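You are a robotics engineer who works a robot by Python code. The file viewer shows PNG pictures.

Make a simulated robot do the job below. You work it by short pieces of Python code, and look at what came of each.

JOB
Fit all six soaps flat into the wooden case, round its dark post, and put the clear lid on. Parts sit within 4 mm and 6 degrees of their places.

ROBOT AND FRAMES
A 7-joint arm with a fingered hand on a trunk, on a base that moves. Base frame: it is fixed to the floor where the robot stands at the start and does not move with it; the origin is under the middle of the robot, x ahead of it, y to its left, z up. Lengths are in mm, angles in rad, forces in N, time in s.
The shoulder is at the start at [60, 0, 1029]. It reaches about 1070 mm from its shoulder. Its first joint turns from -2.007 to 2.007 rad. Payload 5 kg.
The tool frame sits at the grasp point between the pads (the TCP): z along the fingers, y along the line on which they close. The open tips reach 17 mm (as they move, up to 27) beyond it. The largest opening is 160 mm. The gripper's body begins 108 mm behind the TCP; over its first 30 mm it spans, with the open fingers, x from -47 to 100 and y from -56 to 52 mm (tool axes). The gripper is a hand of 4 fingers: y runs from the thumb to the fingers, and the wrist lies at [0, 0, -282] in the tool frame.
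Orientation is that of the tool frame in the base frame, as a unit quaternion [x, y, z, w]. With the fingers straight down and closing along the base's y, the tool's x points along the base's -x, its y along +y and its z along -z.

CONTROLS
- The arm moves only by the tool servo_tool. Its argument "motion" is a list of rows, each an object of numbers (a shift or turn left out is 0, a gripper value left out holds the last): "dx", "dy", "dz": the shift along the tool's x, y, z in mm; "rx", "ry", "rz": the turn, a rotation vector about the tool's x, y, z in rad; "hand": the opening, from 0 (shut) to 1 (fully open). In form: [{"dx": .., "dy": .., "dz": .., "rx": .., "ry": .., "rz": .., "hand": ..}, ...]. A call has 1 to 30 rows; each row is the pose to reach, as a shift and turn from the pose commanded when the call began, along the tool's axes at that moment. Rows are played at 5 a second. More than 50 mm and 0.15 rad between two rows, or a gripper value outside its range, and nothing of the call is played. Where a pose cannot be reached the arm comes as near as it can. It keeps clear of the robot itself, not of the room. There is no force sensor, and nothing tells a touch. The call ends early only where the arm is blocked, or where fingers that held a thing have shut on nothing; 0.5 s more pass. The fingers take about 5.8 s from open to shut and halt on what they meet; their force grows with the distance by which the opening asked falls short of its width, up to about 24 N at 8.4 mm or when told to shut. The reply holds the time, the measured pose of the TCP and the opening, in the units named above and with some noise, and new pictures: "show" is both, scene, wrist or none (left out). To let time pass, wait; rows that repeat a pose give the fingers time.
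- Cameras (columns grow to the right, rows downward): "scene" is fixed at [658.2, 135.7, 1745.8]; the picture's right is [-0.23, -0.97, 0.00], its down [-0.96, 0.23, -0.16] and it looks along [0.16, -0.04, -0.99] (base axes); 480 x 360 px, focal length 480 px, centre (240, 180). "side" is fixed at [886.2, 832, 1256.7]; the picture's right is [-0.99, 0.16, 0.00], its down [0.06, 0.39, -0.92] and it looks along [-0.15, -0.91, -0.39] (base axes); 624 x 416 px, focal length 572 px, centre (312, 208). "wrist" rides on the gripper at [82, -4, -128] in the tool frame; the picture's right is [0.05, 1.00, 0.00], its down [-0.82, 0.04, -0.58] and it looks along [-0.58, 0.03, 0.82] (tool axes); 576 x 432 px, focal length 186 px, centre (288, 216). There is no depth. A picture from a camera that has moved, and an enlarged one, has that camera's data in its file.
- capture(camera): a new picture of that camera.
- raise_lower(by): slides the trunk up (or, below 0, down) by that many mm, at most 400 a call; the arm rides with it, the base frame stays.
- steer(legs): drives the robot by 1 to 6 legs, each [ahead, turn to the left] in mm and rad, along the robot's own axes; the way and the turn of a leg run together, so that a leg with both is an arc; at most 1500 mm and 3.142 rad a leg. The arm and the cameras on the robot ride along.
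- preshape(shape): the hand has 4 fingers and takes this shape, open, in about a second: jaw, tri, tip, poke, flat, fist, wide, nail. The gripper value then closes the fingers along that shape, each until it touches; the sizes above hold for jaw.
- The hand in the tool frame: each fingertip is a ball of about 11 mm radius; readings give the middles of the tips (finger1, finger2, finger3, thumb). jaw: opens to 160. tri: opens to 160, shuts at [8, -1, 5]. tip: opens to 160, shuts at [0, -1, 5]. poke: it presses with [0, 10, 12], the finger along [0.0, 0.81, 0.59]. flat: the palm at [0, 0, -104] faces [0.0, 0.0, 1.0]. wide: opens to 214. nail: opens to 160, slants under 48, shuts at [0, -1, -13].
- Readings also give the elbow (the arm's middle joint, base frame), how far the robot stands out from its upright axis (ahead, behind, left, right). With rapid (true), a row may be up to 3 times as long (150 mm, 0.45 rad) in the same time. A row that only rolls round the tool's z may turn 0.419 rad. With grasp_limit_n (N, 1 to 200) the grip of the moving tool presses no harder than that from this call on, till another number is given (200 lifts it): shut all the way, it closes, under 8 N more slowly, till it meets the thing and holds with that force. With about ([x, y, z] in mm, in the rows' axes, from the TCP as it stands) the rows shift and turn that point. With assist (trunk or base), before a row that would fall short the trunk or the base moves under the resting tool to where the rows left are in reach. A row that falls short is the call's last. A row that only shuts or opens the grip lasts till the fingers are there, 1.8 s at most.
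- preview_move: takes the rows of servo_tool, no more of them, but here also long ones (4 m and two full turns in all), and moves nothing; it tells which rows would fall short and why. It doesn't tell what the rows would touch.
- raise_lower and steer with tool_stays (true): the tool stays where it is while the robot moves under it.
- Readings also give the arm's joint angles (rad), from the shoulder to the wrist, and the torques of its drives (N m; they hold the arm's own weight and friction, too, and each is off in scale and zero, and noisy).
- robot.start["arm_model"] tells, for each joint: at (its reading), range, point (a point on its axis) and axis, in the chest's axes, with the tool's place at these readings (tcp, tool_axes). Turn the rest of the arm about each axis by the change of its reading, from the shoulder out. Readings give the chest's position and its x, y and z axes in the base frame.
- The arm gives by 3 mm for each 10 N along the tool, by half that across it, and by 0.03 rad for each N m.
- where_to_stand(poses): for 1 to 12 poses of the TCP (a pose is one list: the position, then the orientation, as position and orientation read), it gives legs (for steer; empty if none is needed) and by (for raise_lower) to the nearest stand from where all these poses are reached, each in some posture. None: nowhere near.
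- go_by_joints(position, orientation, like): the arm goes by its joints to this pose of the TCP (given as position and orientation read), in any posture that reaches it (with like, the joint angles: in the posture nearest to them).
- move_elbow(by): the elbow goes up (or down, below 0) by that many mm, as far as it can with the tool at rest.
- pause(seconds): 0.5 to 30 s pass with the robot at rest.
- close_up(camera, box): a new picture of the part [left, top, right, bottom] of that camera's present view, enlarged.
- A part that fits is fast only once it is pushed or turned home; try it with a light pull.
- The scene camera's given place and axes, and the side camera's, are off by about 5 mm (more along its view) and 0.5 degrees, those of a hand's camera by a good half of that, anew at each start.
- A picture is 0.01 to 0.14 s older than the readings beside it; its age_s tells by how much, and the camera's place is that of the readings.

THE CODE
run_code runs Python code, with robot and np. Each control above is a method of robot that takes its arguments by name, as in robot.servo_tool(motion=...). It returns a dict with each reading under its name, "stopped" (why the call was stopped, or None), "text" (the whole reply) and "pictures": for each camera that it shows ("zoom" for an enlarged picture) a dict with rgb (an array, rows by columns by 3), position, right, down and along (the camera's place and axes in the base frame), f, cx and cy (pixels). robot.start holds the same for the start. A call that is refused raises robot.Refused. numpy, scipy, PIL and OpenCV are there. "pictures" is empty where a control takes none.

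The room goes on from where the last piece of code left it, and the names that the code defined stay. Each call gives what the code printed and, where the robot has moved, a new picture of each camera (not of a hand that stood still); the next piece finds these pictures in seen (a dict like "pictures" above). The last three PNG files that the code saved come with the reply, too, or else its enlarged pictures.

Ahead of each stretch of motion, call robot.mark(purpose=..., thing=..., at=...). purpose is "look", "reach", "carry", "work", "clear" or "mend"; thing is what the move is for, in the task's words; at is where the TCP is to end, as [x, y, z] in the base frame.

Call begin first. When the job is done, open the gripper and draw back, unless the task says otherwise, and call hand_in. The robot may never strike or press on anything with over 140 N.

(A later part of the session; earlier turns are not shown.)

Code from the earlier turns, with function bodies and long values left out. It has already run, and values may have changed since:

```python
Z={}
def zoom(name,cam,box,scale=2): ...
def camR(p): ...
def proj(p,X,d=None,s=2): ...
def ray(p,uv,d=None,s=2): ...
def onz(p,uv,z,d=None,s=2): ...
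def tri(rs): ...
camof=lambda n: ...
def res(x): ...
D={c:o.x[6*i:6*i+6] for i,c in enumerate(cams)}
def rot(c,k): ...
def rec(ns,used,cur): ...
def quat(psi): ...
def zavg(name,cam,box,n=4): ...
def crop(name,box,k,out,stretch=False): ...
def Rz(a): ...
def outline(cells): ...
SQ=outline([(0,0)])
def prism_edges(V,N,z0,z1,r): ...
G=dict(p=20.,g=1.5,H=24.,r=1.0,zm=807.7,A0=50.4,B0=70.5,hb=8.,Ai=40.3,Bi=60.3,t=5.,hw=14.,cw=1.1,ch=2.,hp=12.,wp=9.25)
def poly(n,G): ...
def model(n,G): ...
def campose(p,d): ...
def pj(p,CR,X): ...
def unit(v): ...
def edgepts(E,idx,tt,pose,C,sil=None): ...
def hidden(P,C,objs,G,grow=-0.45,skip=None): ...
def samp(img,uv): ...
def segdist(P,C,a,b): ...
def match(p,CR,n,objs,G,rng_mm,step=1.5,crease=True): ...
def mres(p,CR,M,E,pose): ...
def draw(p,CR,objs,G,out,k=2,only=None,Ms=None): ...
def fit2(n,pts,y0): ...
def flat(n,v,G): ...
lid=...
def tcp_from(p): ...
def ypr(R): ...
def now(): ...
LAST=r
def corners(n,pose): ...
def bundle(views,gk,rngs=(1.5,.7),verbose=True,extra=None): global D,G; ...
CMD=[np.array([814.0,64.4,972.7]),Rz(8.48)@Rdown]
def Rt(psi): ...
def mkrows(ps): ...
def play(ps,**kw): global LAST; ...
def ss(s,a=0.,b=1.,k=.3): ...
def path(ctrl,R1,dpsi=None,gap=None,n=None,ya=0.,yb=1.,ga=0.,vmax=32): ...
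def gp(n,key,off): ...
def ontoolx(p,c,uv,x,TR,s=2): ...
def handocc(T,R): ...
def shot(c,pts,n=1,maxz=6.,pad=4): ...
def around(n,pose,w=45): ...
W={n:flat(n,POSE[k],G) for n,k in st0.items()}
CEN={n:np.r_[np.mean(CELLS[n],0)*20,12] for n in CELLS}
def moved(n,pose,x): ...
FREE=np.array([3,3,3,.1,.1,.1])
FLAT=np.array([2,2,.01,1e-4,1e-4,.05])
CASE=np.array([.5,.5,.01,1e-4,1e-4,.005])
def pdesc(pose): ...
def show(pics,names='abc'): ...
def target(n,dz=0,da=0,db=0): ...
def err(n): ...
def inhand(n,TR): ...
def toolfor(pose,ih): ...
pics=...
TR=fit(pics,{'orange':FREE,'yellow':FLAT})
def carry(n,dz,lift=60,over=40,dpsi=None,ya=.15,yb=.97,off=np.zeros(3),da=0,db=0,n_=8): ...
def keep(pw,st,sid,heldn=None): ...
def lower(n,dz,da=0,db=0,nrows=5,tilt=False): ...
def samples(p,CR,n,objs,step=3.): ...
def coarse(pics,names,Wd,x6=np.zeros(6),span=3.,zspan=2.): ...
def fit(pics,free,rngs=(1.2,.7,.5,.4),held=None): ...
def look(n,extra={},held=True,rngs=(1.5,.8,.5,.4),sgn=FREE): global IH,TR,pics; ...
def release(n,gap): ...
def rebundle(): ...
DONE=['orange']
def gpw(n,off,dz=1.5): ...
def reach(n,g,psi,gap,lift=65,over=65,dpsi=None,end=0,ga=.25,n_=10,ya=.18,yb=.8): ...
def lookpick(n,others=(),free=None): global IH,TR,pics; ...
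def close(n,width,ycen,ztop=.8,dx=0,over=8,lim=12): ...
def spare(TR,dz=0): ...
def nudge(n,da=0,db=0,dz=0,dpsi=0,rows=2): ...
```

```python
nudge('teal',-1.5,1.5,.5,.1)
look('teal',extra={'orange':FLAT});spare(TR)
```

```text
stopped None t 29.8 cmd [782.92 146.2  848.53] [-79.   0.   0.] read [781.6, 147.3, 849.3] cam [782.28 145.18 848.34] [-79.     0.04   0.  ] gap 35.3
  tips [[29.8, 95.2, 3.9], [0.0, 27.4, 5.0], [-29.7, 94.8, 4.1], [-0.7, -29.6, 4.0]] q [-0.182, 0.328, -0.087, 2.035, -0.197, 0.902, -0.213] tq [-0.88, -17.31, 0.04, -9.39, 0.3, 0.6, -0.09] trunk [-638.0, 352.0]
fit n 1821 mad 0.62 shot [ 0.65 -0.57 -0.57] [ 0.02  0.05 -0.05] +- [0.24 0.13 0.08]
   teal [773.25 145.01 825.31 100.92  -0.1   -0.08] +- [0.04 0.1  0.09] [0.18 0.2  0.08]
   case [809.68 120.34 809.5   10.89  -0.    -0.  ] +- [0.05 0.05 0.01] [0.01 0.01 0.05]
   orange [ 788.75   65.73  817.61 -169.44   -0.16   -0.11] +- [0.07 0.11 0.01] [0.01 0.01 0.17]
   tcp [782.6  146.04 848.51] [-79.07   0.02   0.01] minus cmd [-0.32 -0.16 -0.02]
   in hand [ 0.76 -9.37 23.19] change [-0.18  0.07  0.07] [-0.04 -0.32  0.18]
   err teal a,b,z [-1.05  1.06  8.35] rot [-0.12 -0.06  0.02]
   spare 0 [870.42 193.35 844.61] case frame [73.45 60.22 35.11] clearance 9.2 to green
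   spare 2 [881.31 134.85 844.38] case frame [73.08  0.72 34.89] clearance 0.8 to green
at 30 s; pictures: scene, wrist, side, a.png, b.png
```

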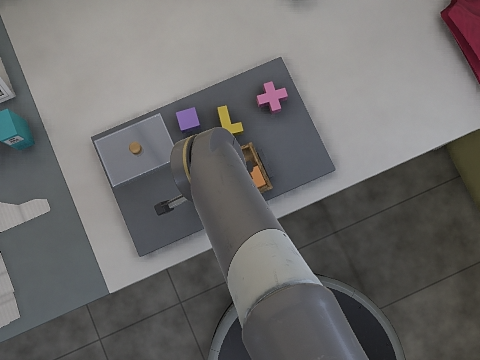

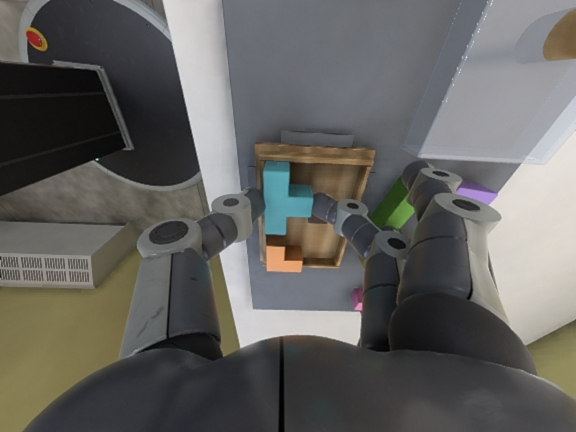

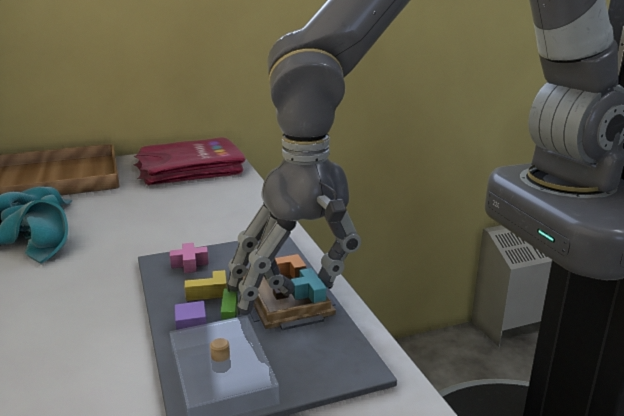

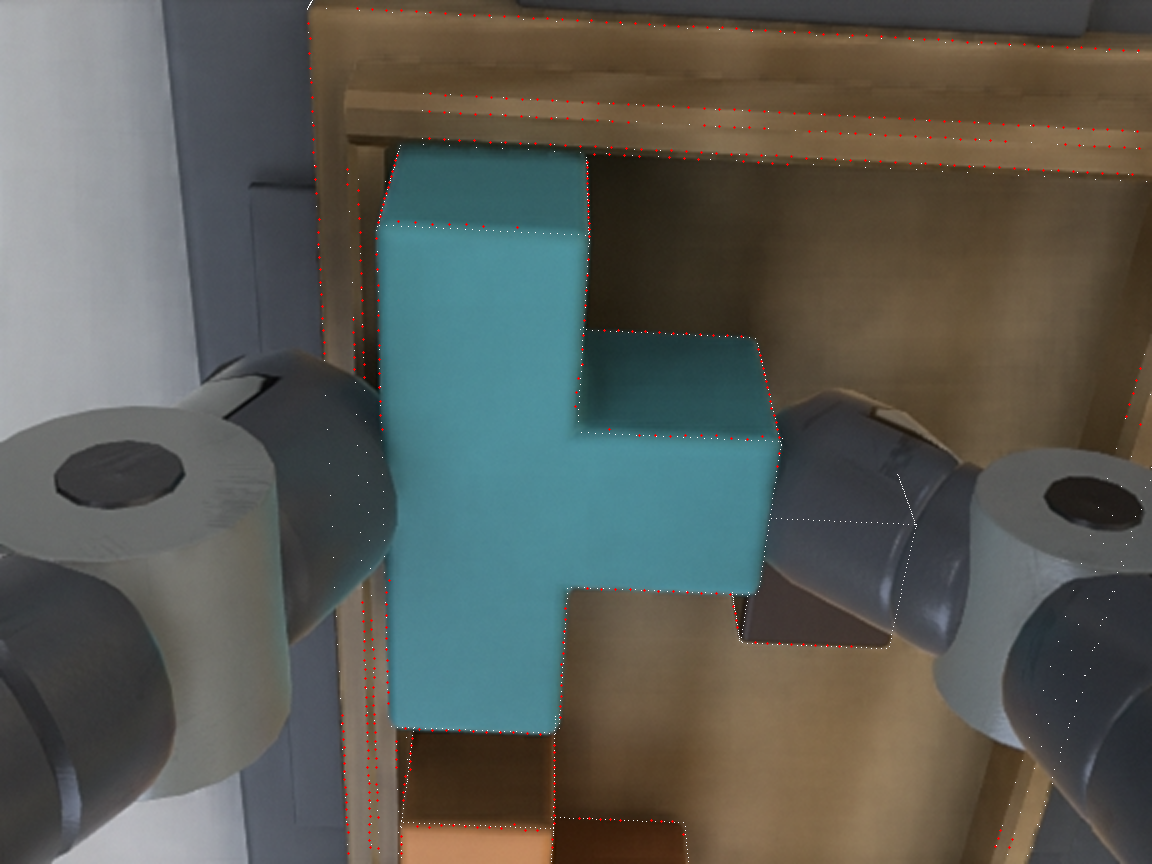

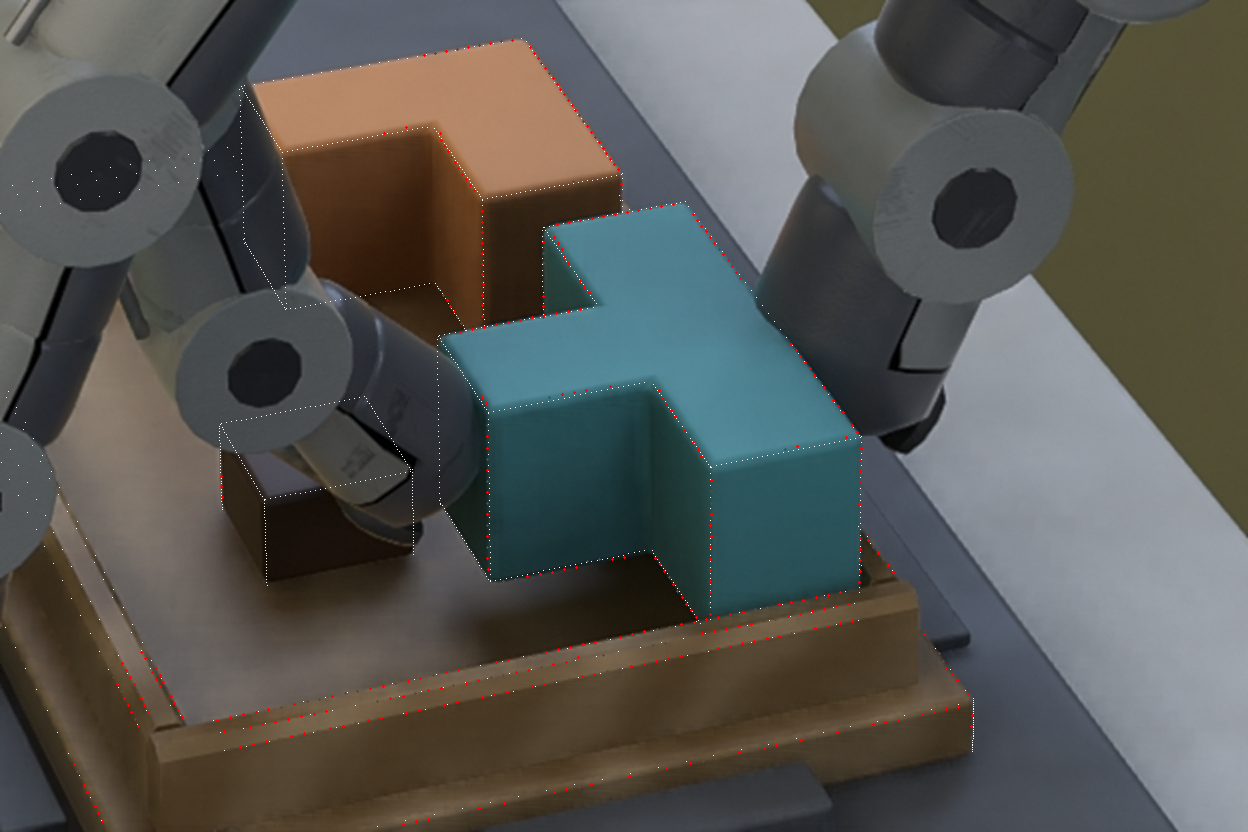

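```python
Z['prof']=pics[1];TRp=TR
release('teal',47);DONE.append('teal')
p=Z['prof']
for nm,uv,x in [('DIP',(256,372),13.5),('DIP rim low',(256,452),12),('PIP',(97,171),14.5),('nail tip',(420,537),0),('nail low',(395,543),5),('nail back',(335,500),3),('back',(275,448),3),('thumb joint',(972,208),15.5),('th nail tip',(905,452),3),('th nail back',(944,400),0),('th back',(975,310),0)]:
    print(nm,ontoolx(p,'sd',uv,x,TRp))
```

```text
stopped None t 31.3 cmd [782.92 146.2  848.53] [-79.   0.   0.] read [781.1, 147.7, 849.3] cam [781.85 145.53 848.41] [-78.96   0.05   0.04] gap 46.6
  tips [[30.0, 123.3, -12.3], [-0.4, 34.5, 5.6], [-29.6, 122.0, -12.1], [0.1, -37.0, 4.0]] q [-0.182, 0.328, -0.087, 2.035, -0.197, 0.904, -0.213] tq [-0.4, -16.72, -0.68, -9.55, 0.11, 0.5, -0.1] trunk [-638.0, 352.0]
fit n 2044 mad 0.70 shot [ 0.5  -0.72 -0.65] [0.04 0.06 0.18] +- [0.23 0.13 0.08]
   teal [773.3  144.73 817.45 101.51  -0.34   0.08] +- [0.04 0.09 0.09] [0.18 0.22 0.08]
   case [809.45 120.37 809.5   11.03  -0.    -0.  ] +- [0.03 0.04 0.01] [0.01 0.01 0.04]
   tcp [781.96 146.46 848.58] [-78.84  -0.02   0.18] minus cmd [-0.97  0.26  0.05]
   err teal a,b,z [-0.76  0.82  0.47] rot [-0.31  0.15  0.48]
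DIP [ 13.5   48.5  -13.42]
DIP rim low [12.   48.37 -2.03]
PIP [ 14.5   66.25 -43.27]
nail tip [ 0.   25.23 21.41]
nail low [ 5.   29.88 18.26]
nail back [ 3.   36.44 12.15]
back [ 3.   43.51  3.63]
thumb joint [ 15.5  -38.1  -18.59]
th nail tip [  3.   -35.16  20.94]
th nail back [  0.   -41.39  16.71]
th back [  0.   -45.25   5.  ]
at 31 s; pictures: scene, wrist, side, a.png, b.png
```

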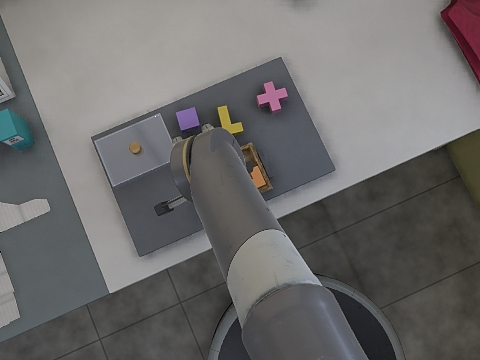

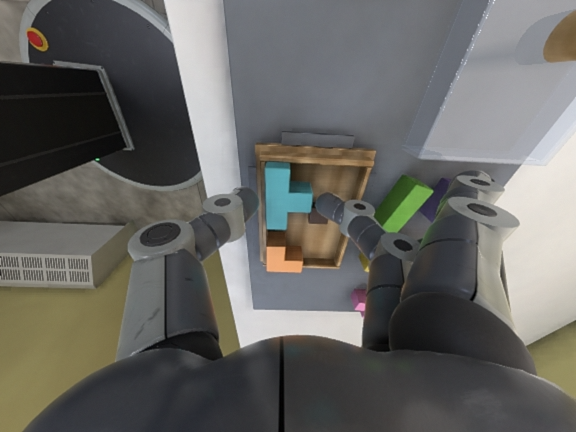

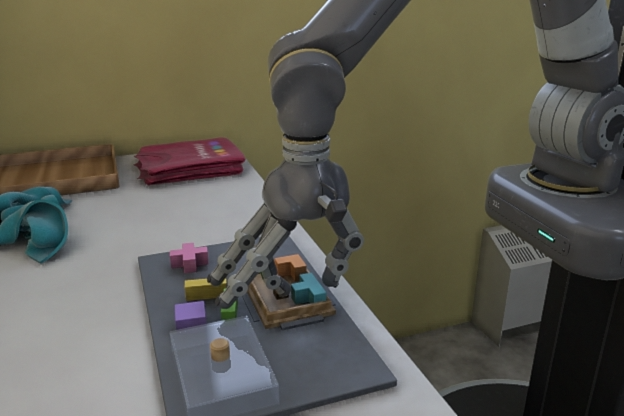

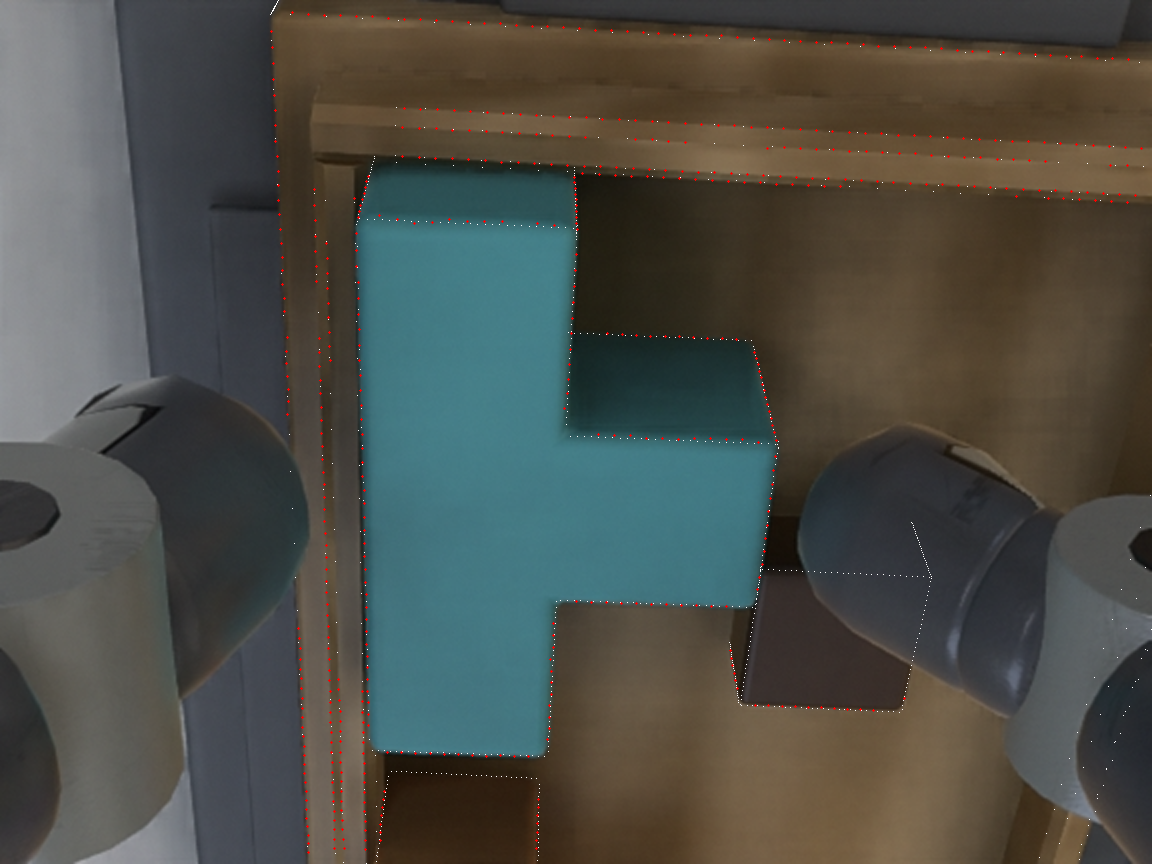

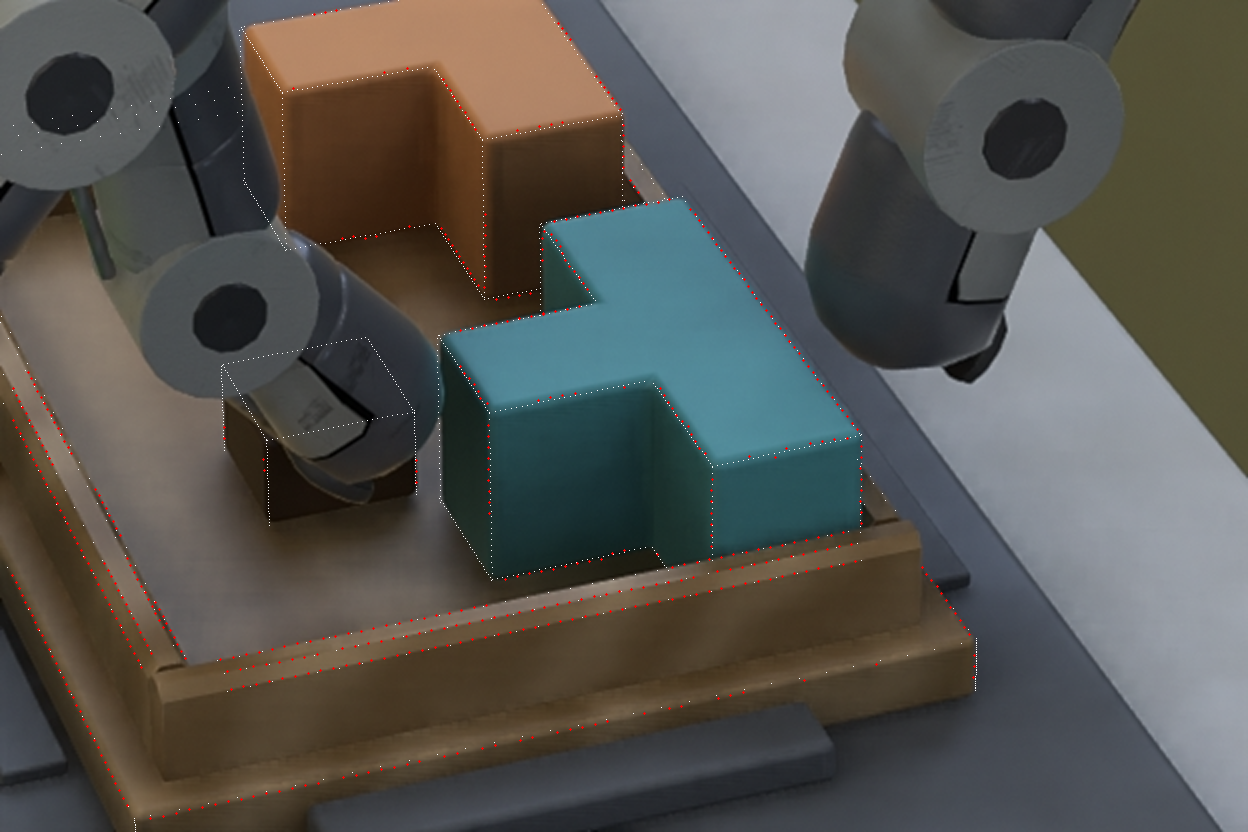

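```python
_model=model
LID=dict(A=49.4,B=69.4,h=28.,kr=11.,kh=19.)
def model(n,G):
    if n!='lid': return _model(n,G)
    V,N=SQ;E=[e for e in prism_edges(V*2*[LID['A'],LID['B']],N,0,LID['h'],0.01)]
    return np.array(E),np.array([[-LID['A'],-LID['B'],0,LID['A'],LID['B'],LID['h']],[-11,-11,0,11,11,LID['h']+LID['kh']]])
CEN['lid']=np.zeros(3)
LP={k:tri([ray(Z['lid_sc'],a,D['sc']),ray(Z['lid_sd'],b,D['sd'])]) for k,(a,b) in lid.items()}
LID0=(Rz(10.9),np.r_[np.mean([LP[k] for k in 'ABCD'],0)[:2],G['zm']]);print(LP,LID0[1])
def spheres(gap,sp=(122,-13)):
    S_={};g=gap/2;a=np.radians(np.interp(gap,[16,35,52,70],[55,48,42,36]));b=np.radians(np.interp(gap,[16,35,52,70],[26,21,17,13]))
    tip=np.array([0,g+10,5.6]);d=np.array([0,np.sin(a),-np.cos(a)]);nb=np.array([0,np.cos(a),np.sin(a)])
    S_['finger']=[(tip+d*t,10.) for t in np.arange(0,29,2)]+[(tip+nb*10.3+d*t+[x,0,0],1.) for t in(-9,-5,0,4) for x in(-5,0,5)]
    S_['knuckle']=[(tip+d*28+[x,11*np.sin(u),11*np.cos(u)],.4) for x in(-13,-6,0,6,13) for u in(-.6,-.3,0,.3,.6)]
    tip=np.array([0,-g-12,3.9]);d=np.array([0,-np.sin(b),-np.cos(b)]);nb=np.array([0,-np.cos(b),np.sin(b)])
    S_['thumb']=[(tip+d*t,12.2) for t in np.arange(0,25,2)]+[(tip+nb*12.3+d*t+[x,0,0],1.) for t in(-10,-5,0) for x in(-7,0,7)]
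    S_['spare']=[(np.array([x,sp[0],sp[1]]),10.5) for x in(-30,30)]
    return S_
def clear(T,R,gap,skip=(),sp=(122,-13),Wx=None):
    Wd=dict(W);Wd.setdefault('lid',LID0);Wd.update(Wx or {});out=[]
    for k,S_ in spheres(gap,sp).items():
        P=np.array([s[0] for s in S_])@R.T+T;r=np.array([s[1] for s in S_]);best=(1e9,'')
        for n,(Ro,To) in Wd.items():
            if n in skip: continue
            q=(P-To)@Ro
            for b in model(n,G)[1]: best=min(best,((np.linalg.norm(q-np.clip(q,b[:3],b[3:]),axis=1)-r).min(),n))
        out.append('%s %.1f %s'%(k,*best))
    return ' | '.join(out)
ps_=[shot('wr',corners('green',W['green'])),shot('wr',corners('case',W['case'])),shot('sd',np.vstack([corners('green',W['green']),corners('purple',W['purple'])]))]
TR=fit(ps_,{'green':FLAT});show(ps_[:1])
psi=pdesc(W['green'])[3]-90
for o in(-6,-8,-10,-12,-14,-17):
    for c in(0,1.5): print(o,c,clear(gpw('green',(c,o),1.5),Rt(psi),27,['green']))
for o in(-8,-10,-12):
  for dz in(4,6,8):
    R,T=target('green',dz,.5,.5);T=T+R@[0,o,G['H']+.5]
    print('place',o,dz,clear(T,Rt(10.9),16,['green'],(95,4)),'||',clear(T,Rt(10.9),26,['green']))
```

```text
{'A': array([939.76, 360.42, 836.16]), 'B': array([965.76, 223.91, 837.75]), 'C': array([868.67, 205.08, 837.59]), 'D': array([842.7 , 341.35, 834.98]), 'K': array([904.2 , 282.55, 856.19])} [904.22 282.69 809.5 ]
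fit n 1330 mad 0.68 shot [ 0.29 -0.72 -0.6 ] [ 0.03 -0.01  0.13] +- [0.17 0.13 0.07]
   green [890.27 155.41 809.5   -4.89  -0.    -0.  ] +- [0.08 0.08 0.01] [0.01 0.01 0.23]
   tcp [781.92 146.44 848.53] [-78.84   0.01   0.1 ] minus cmd [-1.    0.24  0.01]
-6 0 finger -2.9 purple | knuckle 2.1 purple | thumb -1.0 case | spare 42.4 purple
-6 1.5 finger -3.4 purple | knuckle 2.1 purple | thumb 0.4 case | spare 43.8 purple
-8 0 finger -1.2 purple | knuckle 2.1 purple | thumb -1.0 case | spare 42.1 purple
-8 1.5 finger -1.6 purple | knuckle 2.1 purple | thumb -0.1 case | spare 43.5 purple
-10 0 finger 0.6 purple | knuckle 2.1 purple | thumb -1.0 case | spare 41.8 purple
-10 1.5 finger 0.3 purple | knuckle 2.1 purple | thumb -0.7 case | spare 43.2 purple
-12 0 finger 2.5 purple | knuckle 2.2 purple | thumb -1.0 case | spare 41.4 purple
-12 1.5 finger 2.2 purple | knuckle 2.3 purple | thumb -1.0 case | spare 42.9 purple
-14 0 finger 4.4 purple | knuckle 3.2 purple | thumb -1.0 case | spare 41.1 purple
-14 1.5 finger 4.2 purple | knuckle 3.3 purple | thumb -1.0 case | spare 42.6 purple
-17 0 finger 7.3 purple | knuckle 5.4 purple | thumb -1.0 case | spare 40.7 purple
-17 1.5 finger 7.1 purple | knuckle 5.6 purple | thumb -1.0 case | spare 42.1 purple
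place -8 4 finger 0.4 case | knuckle 26.5 case | thumb 2.1 case | spare 15.7 lid || finger 3.7 case | knuckle 30.5 case | thumb -1.0 case | spare 22.6 lid
place -8 6 finger 0.4 case | knuckle 27.9 case | thumb 3.5 case | spare 16.0 lid || finger 5.2 case | knuckle 31.8 case | thumb -1.0 case | spare 23.9 lid
place -8 8 finger 1.6 case | knuckle 29.3 case | thumb 3.8 case | spare 16.5 lid || finger 6.6 case | knuckle 33.1 case | thumb 0.9 case | spare 25.3 lid
place -10 4 finger 0.4 case | knuckle 26.5 case | thumb 2.1 case | spare 13.7 lid || finger 3.7 case | knuckle 30.5 case | thumb -1.0 case | spare 21.1 lid
place -10 6 finger 0.4 case | knuckle 27.9 case | thumb 3.5 case | spare 14.1 lid || finger 5.2 case | knuckle 31.8 case | thumb -1.0 case | spare 22.4 lid
place -10 8 finger 1.6 case | knuckle 29.3 case | thumb 3.8 case | spare 14.6 lid || finger 6.6 case | knuckle 33.1 case | thumb 0.9 case | spare 23.8 lid
place -12 4 finger 0.4 case | knuckle 26.4 case | thumb 2.1 case | spare 11.7 lid || finger 3.7 case | knuckle 30.2 case | thumb -1.0 case | spare 19.6 lid
place -12 6 finger 0.4 case | knuckle 27.7 case | thumb 3.5 case | spare 12.2 lid || finger 5.2 case | knuckle 31.5 case | thumb -1.0 case | spare 21.0 lid
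place -12 8 finger 1.6 case | knuckle 29.1 case | thumb 3.8 case | spare 12.7 lid || finger 6.6 case | knuckle 32.8 case | thumb 0.9 case | spare 22.5 lid
at 31 s; pictures: a.png
```

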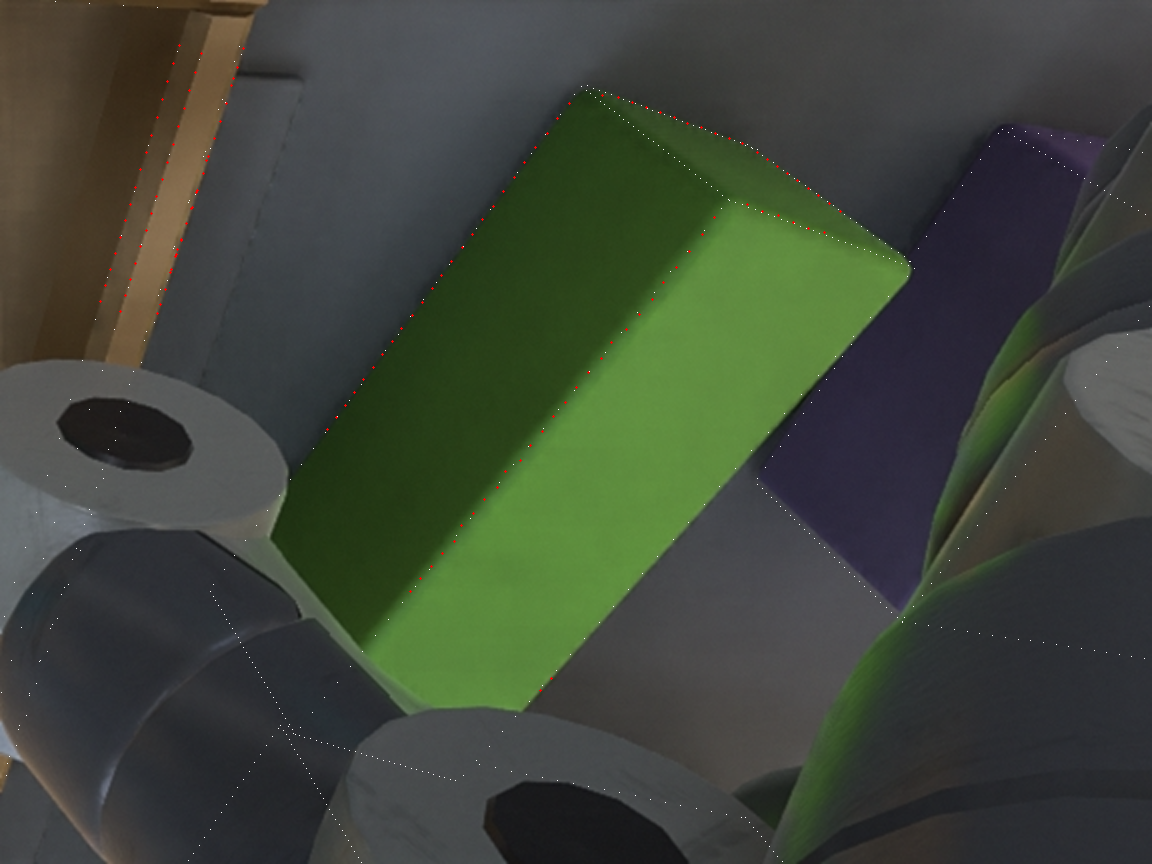

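```python
OFF=np.array([-.5,.5,0.1])
psi=pdesc(W['green'])[3]-90
g=gpw('green',(1.9,-11.3),1.3)
for dz in(12,6,3,0): print(dz,clear(g+[0,0,dz],Rt(psi),24.3),'||',clear(g+[0,0,dz],Rt(psi),24.3,['green']))
ps=reach('green',g-OFF,psi,24,lift=42,over=55,end=12,ga=.28,n_=14);play(ps)
lookpick('green',others=['purple']);print(clear(*TR,LAST['finger_gap']))
```

```text
12 finger 5.6 purple | knuckle 13.6 purple | thumb 3.6 green | spare 47.7 purple || finger 5.6 purple | knuckle 13.6 purple | thumb 6.0 case | spare 47.7 purple
6 finger 3.7 purple | knuckle 7.6 purple | thumb 1.0 green | spare 45.2 purple || finger 3.7 purple | knuckle 7.6 purple | thumb 3.9 case | spare 45.2 purple
3 finger 2.5 purple | knuckle 4.6 purple | thumb 0.5 green | spare 44.2 purple || finger 2.5 purple | knuckle 4.6 purple | thumb 2.0 case | spare 44.2 purple
0 finger 1.7 purple | knuckle 1.6 purple | thumb 0.5 green | spare 43.3 purple || finger 1.7 purple | knuckle 1.6 purple | thumb 0.8 case | spare 43.3 purple
14 rows
stopped None t 34.4 cmd [891.7  143.49 846.32] [-94.89   0.     0.  ] read [892.3, 144.4, 846.7] cam [891.79 143.1  845.31] [-94.96   0.     0.14] gap 23.7
  tips [[29.4, 124.0, -14.9], [-0.3, 22.5, 5.6], [-30.1, 125.5, -15.0], [-0.4, -25.6, 4.2]] q [-0.18, 0.562, -0.171, 1.672, -0.175, 1.075, -0.091] tq [0.12, -22.82, -1.36, -10.51, 0.13, 0.34, -0.12] trunk [-638.0, 352.0]
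fit n 1280 mad 0.84 shot [-0.47  0.67 -1.26] [-0.1  -0.04 -0.06] +- [0.15 0.12 0.05]
   tcp [891.44 143.51 846.57] [-94.98   0.1    0.08] minus cmd [-0.27  0.02  0.25]
   in hand: origin [11.7  -2.14 37.1 ] centre of top [11.73 -2.17 13.47] rot [-0.09 -0.08 90.09]
finger 6.1 purple | knuckle 13.6 purple | thumb 3.3 green | spare 47.9 purple
at 34 s; pictures: scene, wrist, side, a.png, b.png
```

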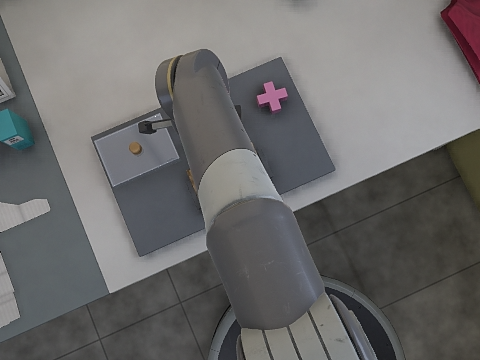

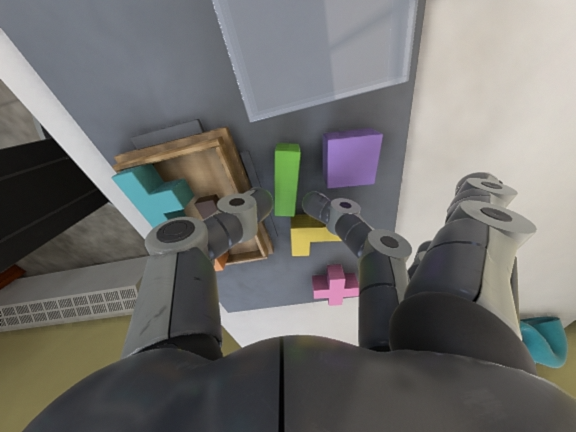

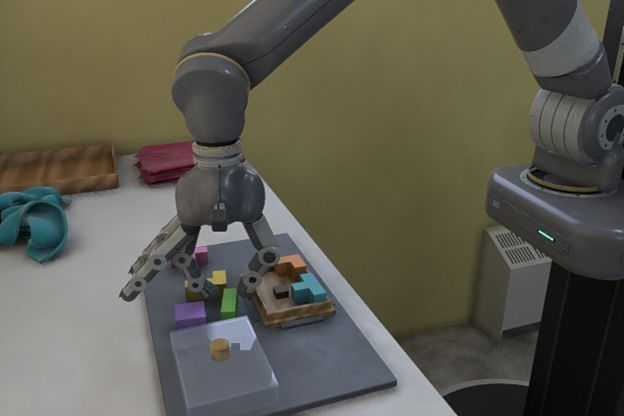

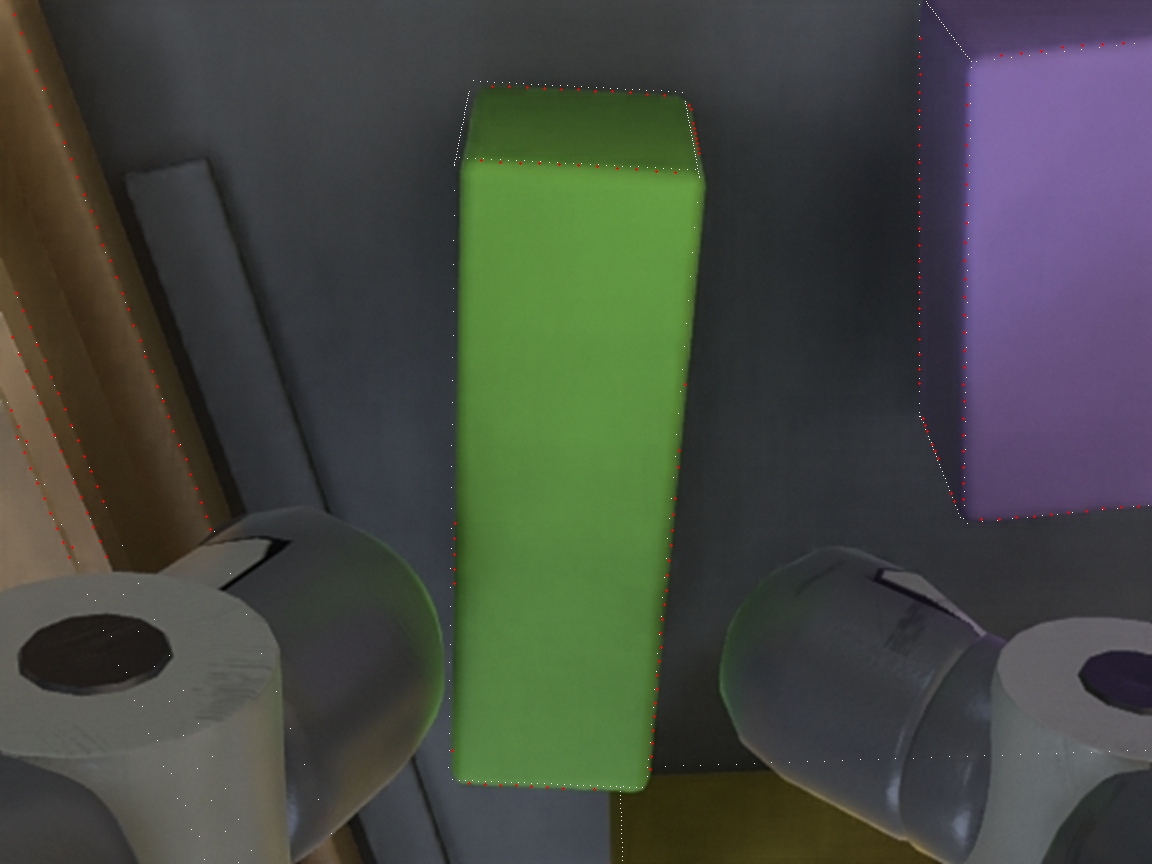

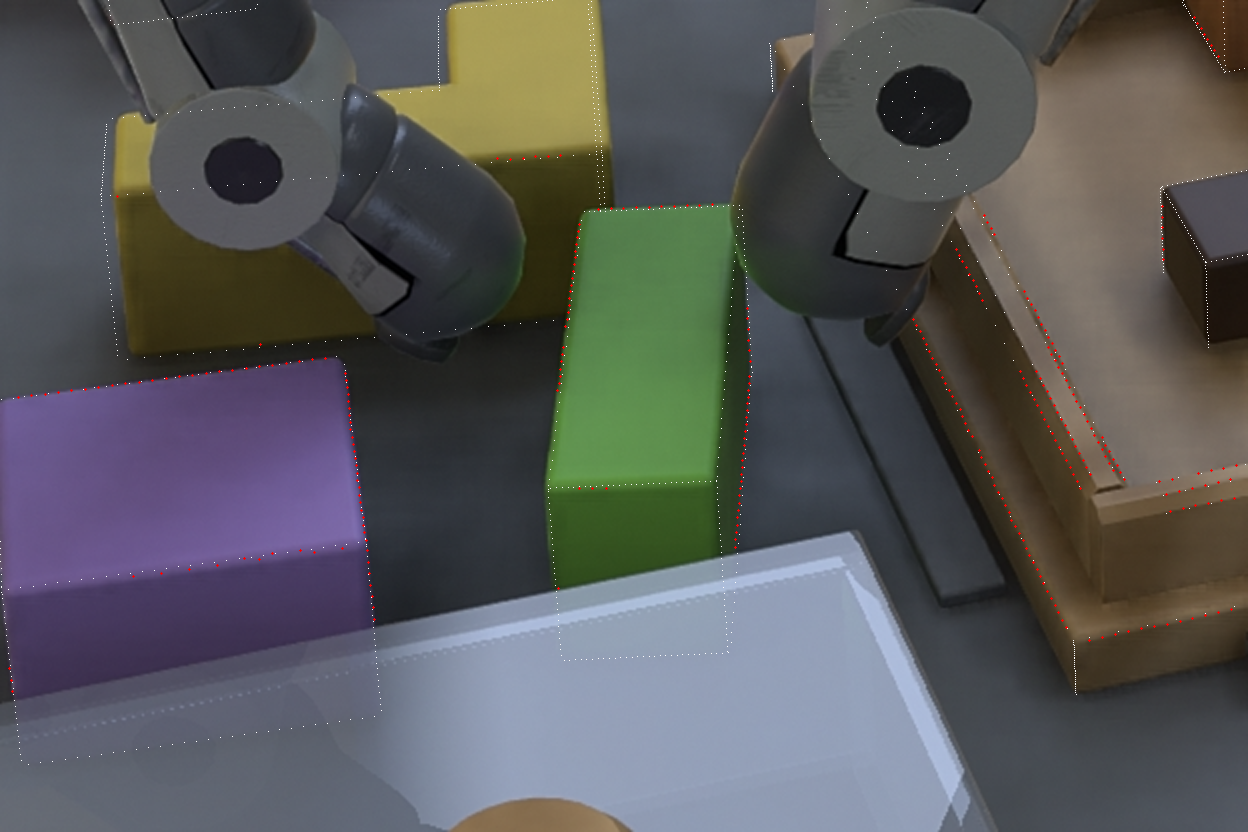

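```python
p0=pics[0]
def pad(p,uv):
    C,Rc=p['CR'];v=Rc.T@np.array([(uv[0]/2-p['cx'])/p['f'],(uv[1]/2-p['cy'])/p['f'],1]);C=TR[1].T@(C-TR[0]);v=TR[1].T@v;return C-v*C[0]/v[0]
print(pad(p0,(444,660)),pad(p0,(720,665)))
print('side',[pad(pics[1],uv) for uv in[(731,215),(525,255),(927,285),(878,347),(440,362)]])
pics.append(shot('wr',corners('yellow',W['yellow'])));pics.append(shot('wr',corners('pink',W['pink'])))
TR=fit(pics,{'green':FLAT,'yellow':FLAT,'case':CASE,'orange':FLAT,'teal':FLAT},rngs=(2.5,1.2,.6,.4));IH=inhand('green',TR);print(IH[1]);show(pics[:2])
for n in DONE: err(n)
```

```text
[  0.   -11.79   6.95] [ 0.   12.39  8.14]
side [array([  0.  , -11.61,   4.48]), array([ 0.  , 12.43,  8.69]), array([  0.  , -33.84,  15.08]), array([ -0.  , -27.75,  23.27]), array([ 0.  , 23.23, 22.7 ])]
fit n 1787 mad 0.57 shot [-0.23  0.77 -1.27] [-0.12  0.05 -0.03] +- [0.13 0.09 0.05]
   green [890.58 154.97 809.5   -5.24  -0.     0.  ] +- [0.03 0.06 0.01] [0.01 0.01 0.07]
   yellow [903.11 101.66 809.5    0.76  -0.     0.  ] +- [0.03 0.06 0.01] [0.01 0.01 0.11]
   case [809.3  120.3  809.5   10.84   0.    -0.  ] +- [0.03 0.06 0.01] [0.01 0.01 0.04]
   orange [ 788.4    65.73  817.61 -169.58   -0.16   -0.11] +- [0.14 0.39 0.01] [0.01 0.01 1.25]
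   teal [773.06 144.83 817.45 101.42  -0.33   0.08] +- [0.13 0.1  0.01] [0.01 0.01 0.25]
   tcp [891.45 143.48 846.62] [-95.01   0.12   0.16] minus cmd [-0.25 -0.01  0.29]
[11.29 -1.76 37.14]
   err orange a,b,z [-0.68  0.38  0.63] rot [-0.17 -0.08 -0.42]
   err teal a,b,z [-0.92  0.91  0.47] rot [-0.31  0.15  0.57]
at 34 s; pictures: a.png, b.png
```

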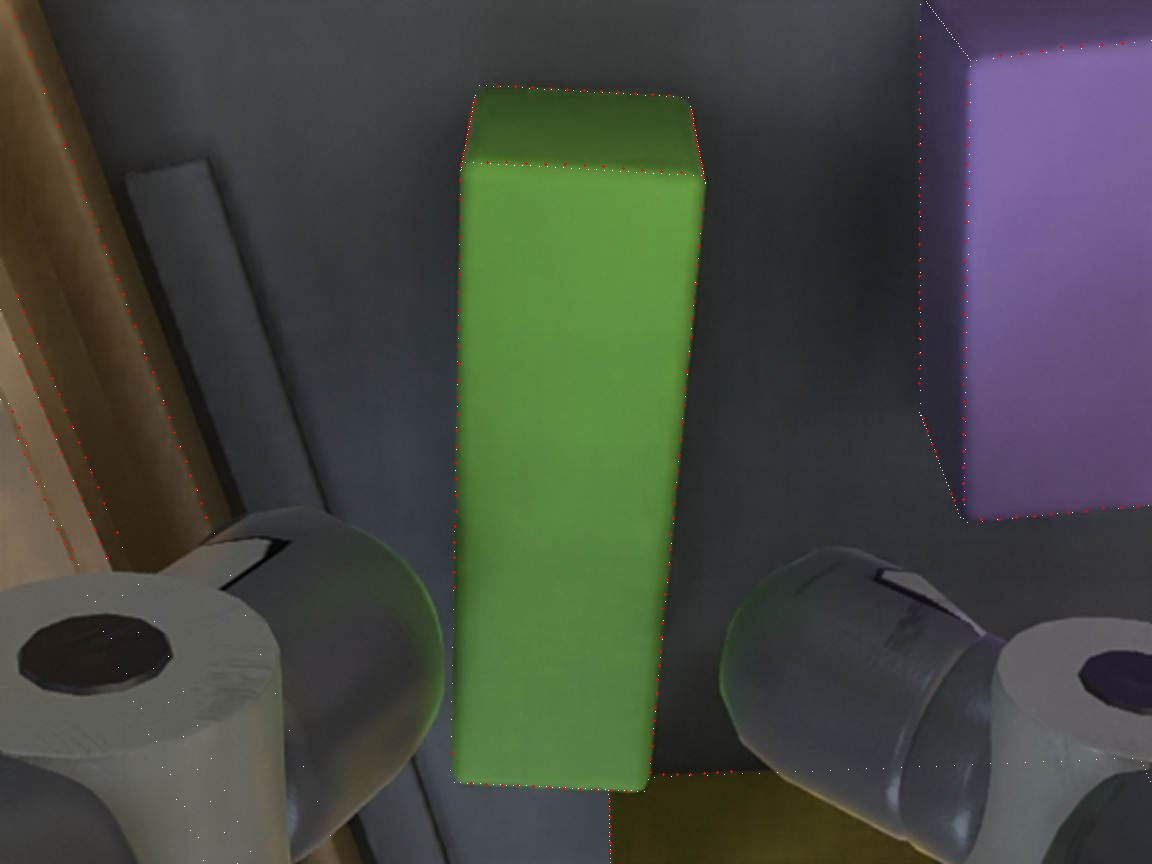

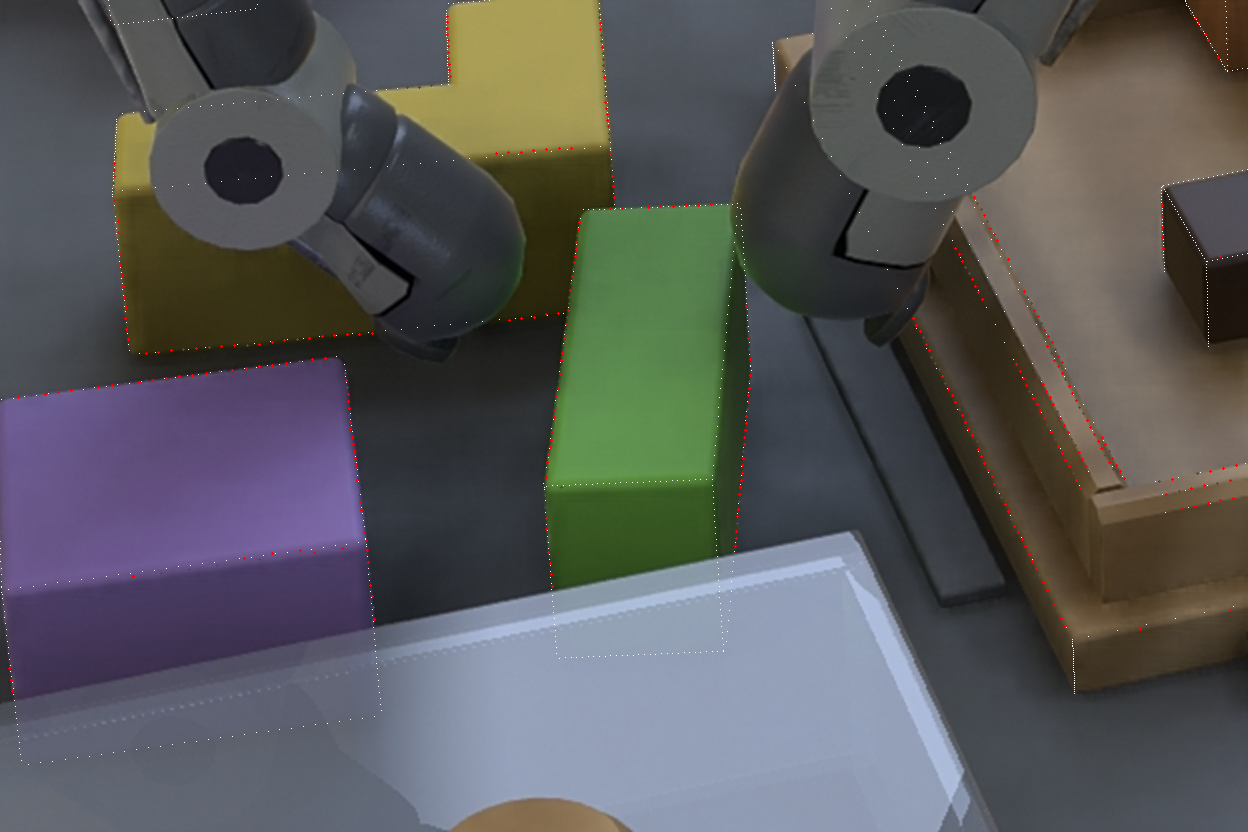

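```python
T=CMD[0]+CMD[1]@[0,-.35,12.2]
robot.mark(purpose='reach',thing='green soap',at=[float(a) for a in T])
play(path([T],Rz(-.2)@CMD[1],n=5))
lookpick('green',others=['purple'],free={'green':FREE});print(clear(*TR,LAST['finger_gap']),'||',clear(*TR,LAST['finger_gap'],['green']))
```

```text
stopped None t 35.7 cmd [891.35 143.52 834.12] [-95.09   0.     0.  ] read [889.9, 143.6, 834.4] cam [890.41 143.58 832.56] [-94.85   0.17   0.2 ] gap 23.7
  tips [[29.4, 124.0, -14.9], [-0.3, 22.5, 5.6], [-30.1, 125.5, -15.0], [-0.4, -25.6, 4.2]] q [-0.178, 0.578, -0.168, 1.682, -0.162, 1.044, -0.082] tq [-0.57, -23.32, -1.89, -11.07, 0.09, 0.4, -0.1] trunk [-638.0, 352.0]
fit n 1410 mad 0.53 shot [ 0.34  0.45 -0.85] [ 0.09  0.01 -0.15] +- [0.13 0.11 0.05]
   green [890.65 154.82 809.33  -5.12  -0.59   0.21] +- [0.03 0.08 0.13] [0.25 0.18 0.07]
   tcp [890.74 143.49 833.65] [-94.97   0.08   0.13] minus cmd [-0.61 -0.03 -0.47]
   in hand: origin [11.26 -1.01 24.34] centre of top [11.53 -1.    0.72] rot [-0.67  0.02 89.85]
finger 2.1 purple | knuckle 0.7 purple | thumb 0.7 case | spare 42.6 purple || finger 2.1 purple | knuckle 0.7 purple | thumb 0.7 case | spare 42.6 purple
at 36 s; pictures: scene, wrist, side, a.png, b.png
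```

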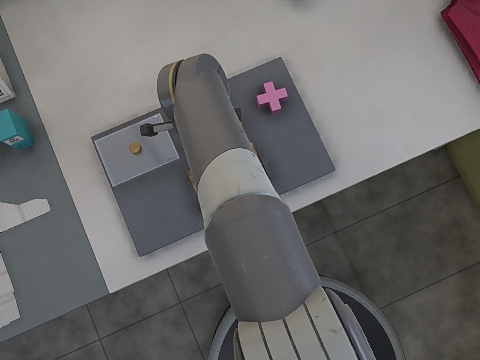

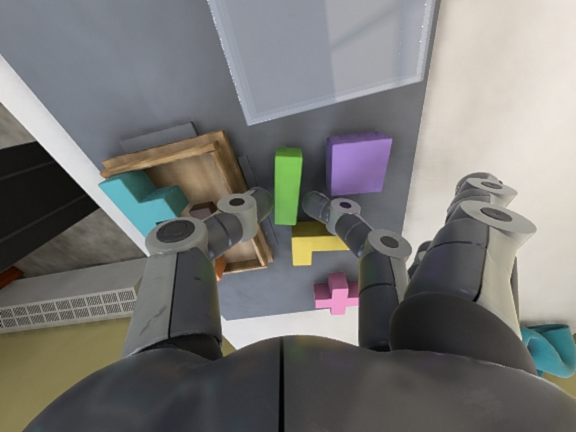

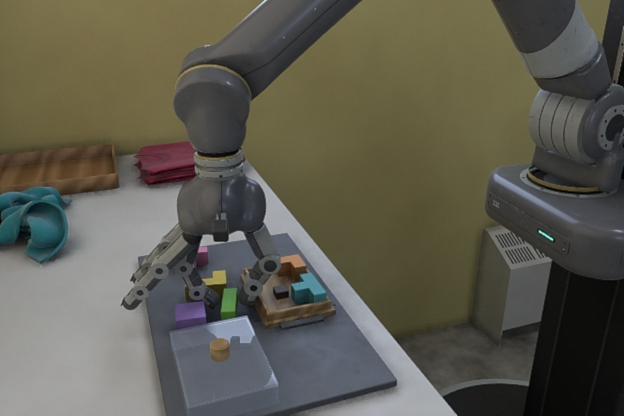

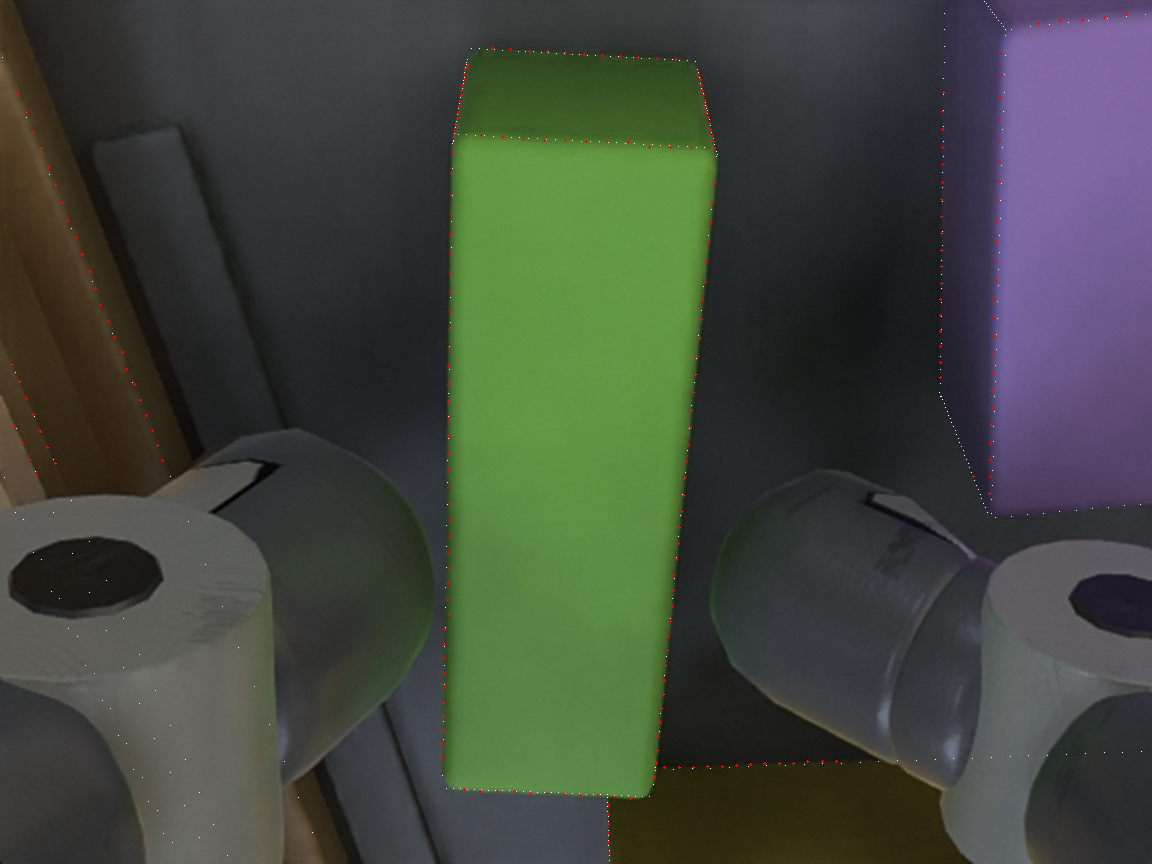

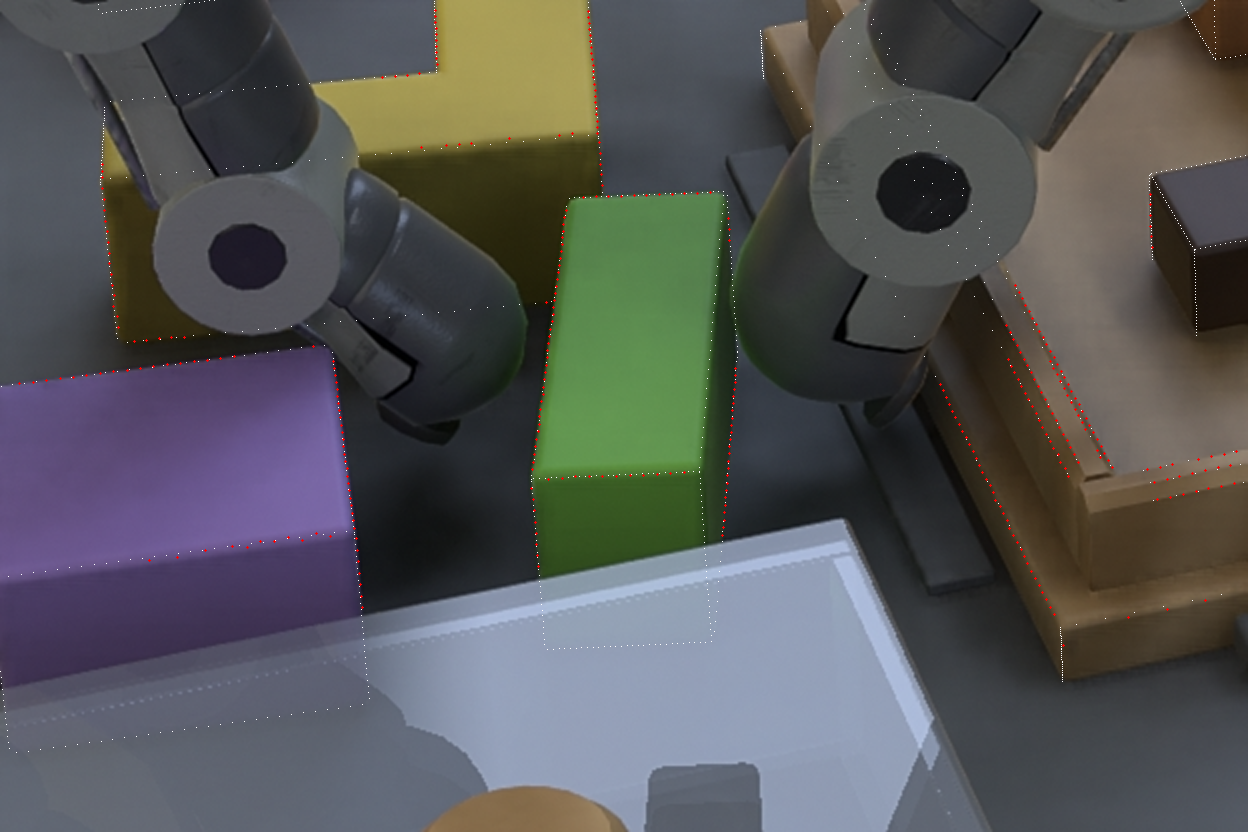

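```python
T=CMD[0]+CMD[1]@[0,-.8,0]
play([(T,CMD[1],0)]*2,grasp_limit_n=13)
lookpick('green',others=['purple'],free={'green':FREE});print(clear(*TR,LAST['finger_gap'],['green'],(95,4)))
```

```text
stopped None t 37.2 cmd [890.56 143.59 834.12] [-95.09   0.     0.  ] read [889.7, 144.6, 833.9] cam [889.52 144.72 834.75] [-94.91  -0.03   0.07] gap 15.8
  tips [[30.2, 105.9, -0.7], [0.5, 16.7, 5.7], [-31.1, 107.0, -1.8], [0.4, -19.5, 3.2]] q [-0.18, 0.576, -0.168, 1.686, -0.162, 1.042, -0.08] tq [-0.66, -22.93, -1.27, -10.27, -0.01, 0.61, -0.16] trunk [-638.0, 352.0]
fit n 1395 mad 0.55 shot [0.33 0.18 1.4 ] [-0.1   0.05 -0.04] +- [0.13 0.11 0.05]
   green [890.46 154.84 810.06  -4.7   -1.27   1.  ] +- [0.03 0.08 0.13] [0.25 0.19 0.08]
   tcp [889.69 143.98 833.57] [-94.97   0.07   0.08] minus cmd [-0.86  0.39 -0.56]
   in hand: origin [10.86 -0.14 23.52] centre of top [11.45  0.19 -0.09] rot [-1.41  0.8  90.27]
finger 2.5 purple | knuckle -0.4 purple | thumb 3.1 case | spare 13.2 purple
at 37 s; pictures: scene, wrist, side, a.png, b.png
```

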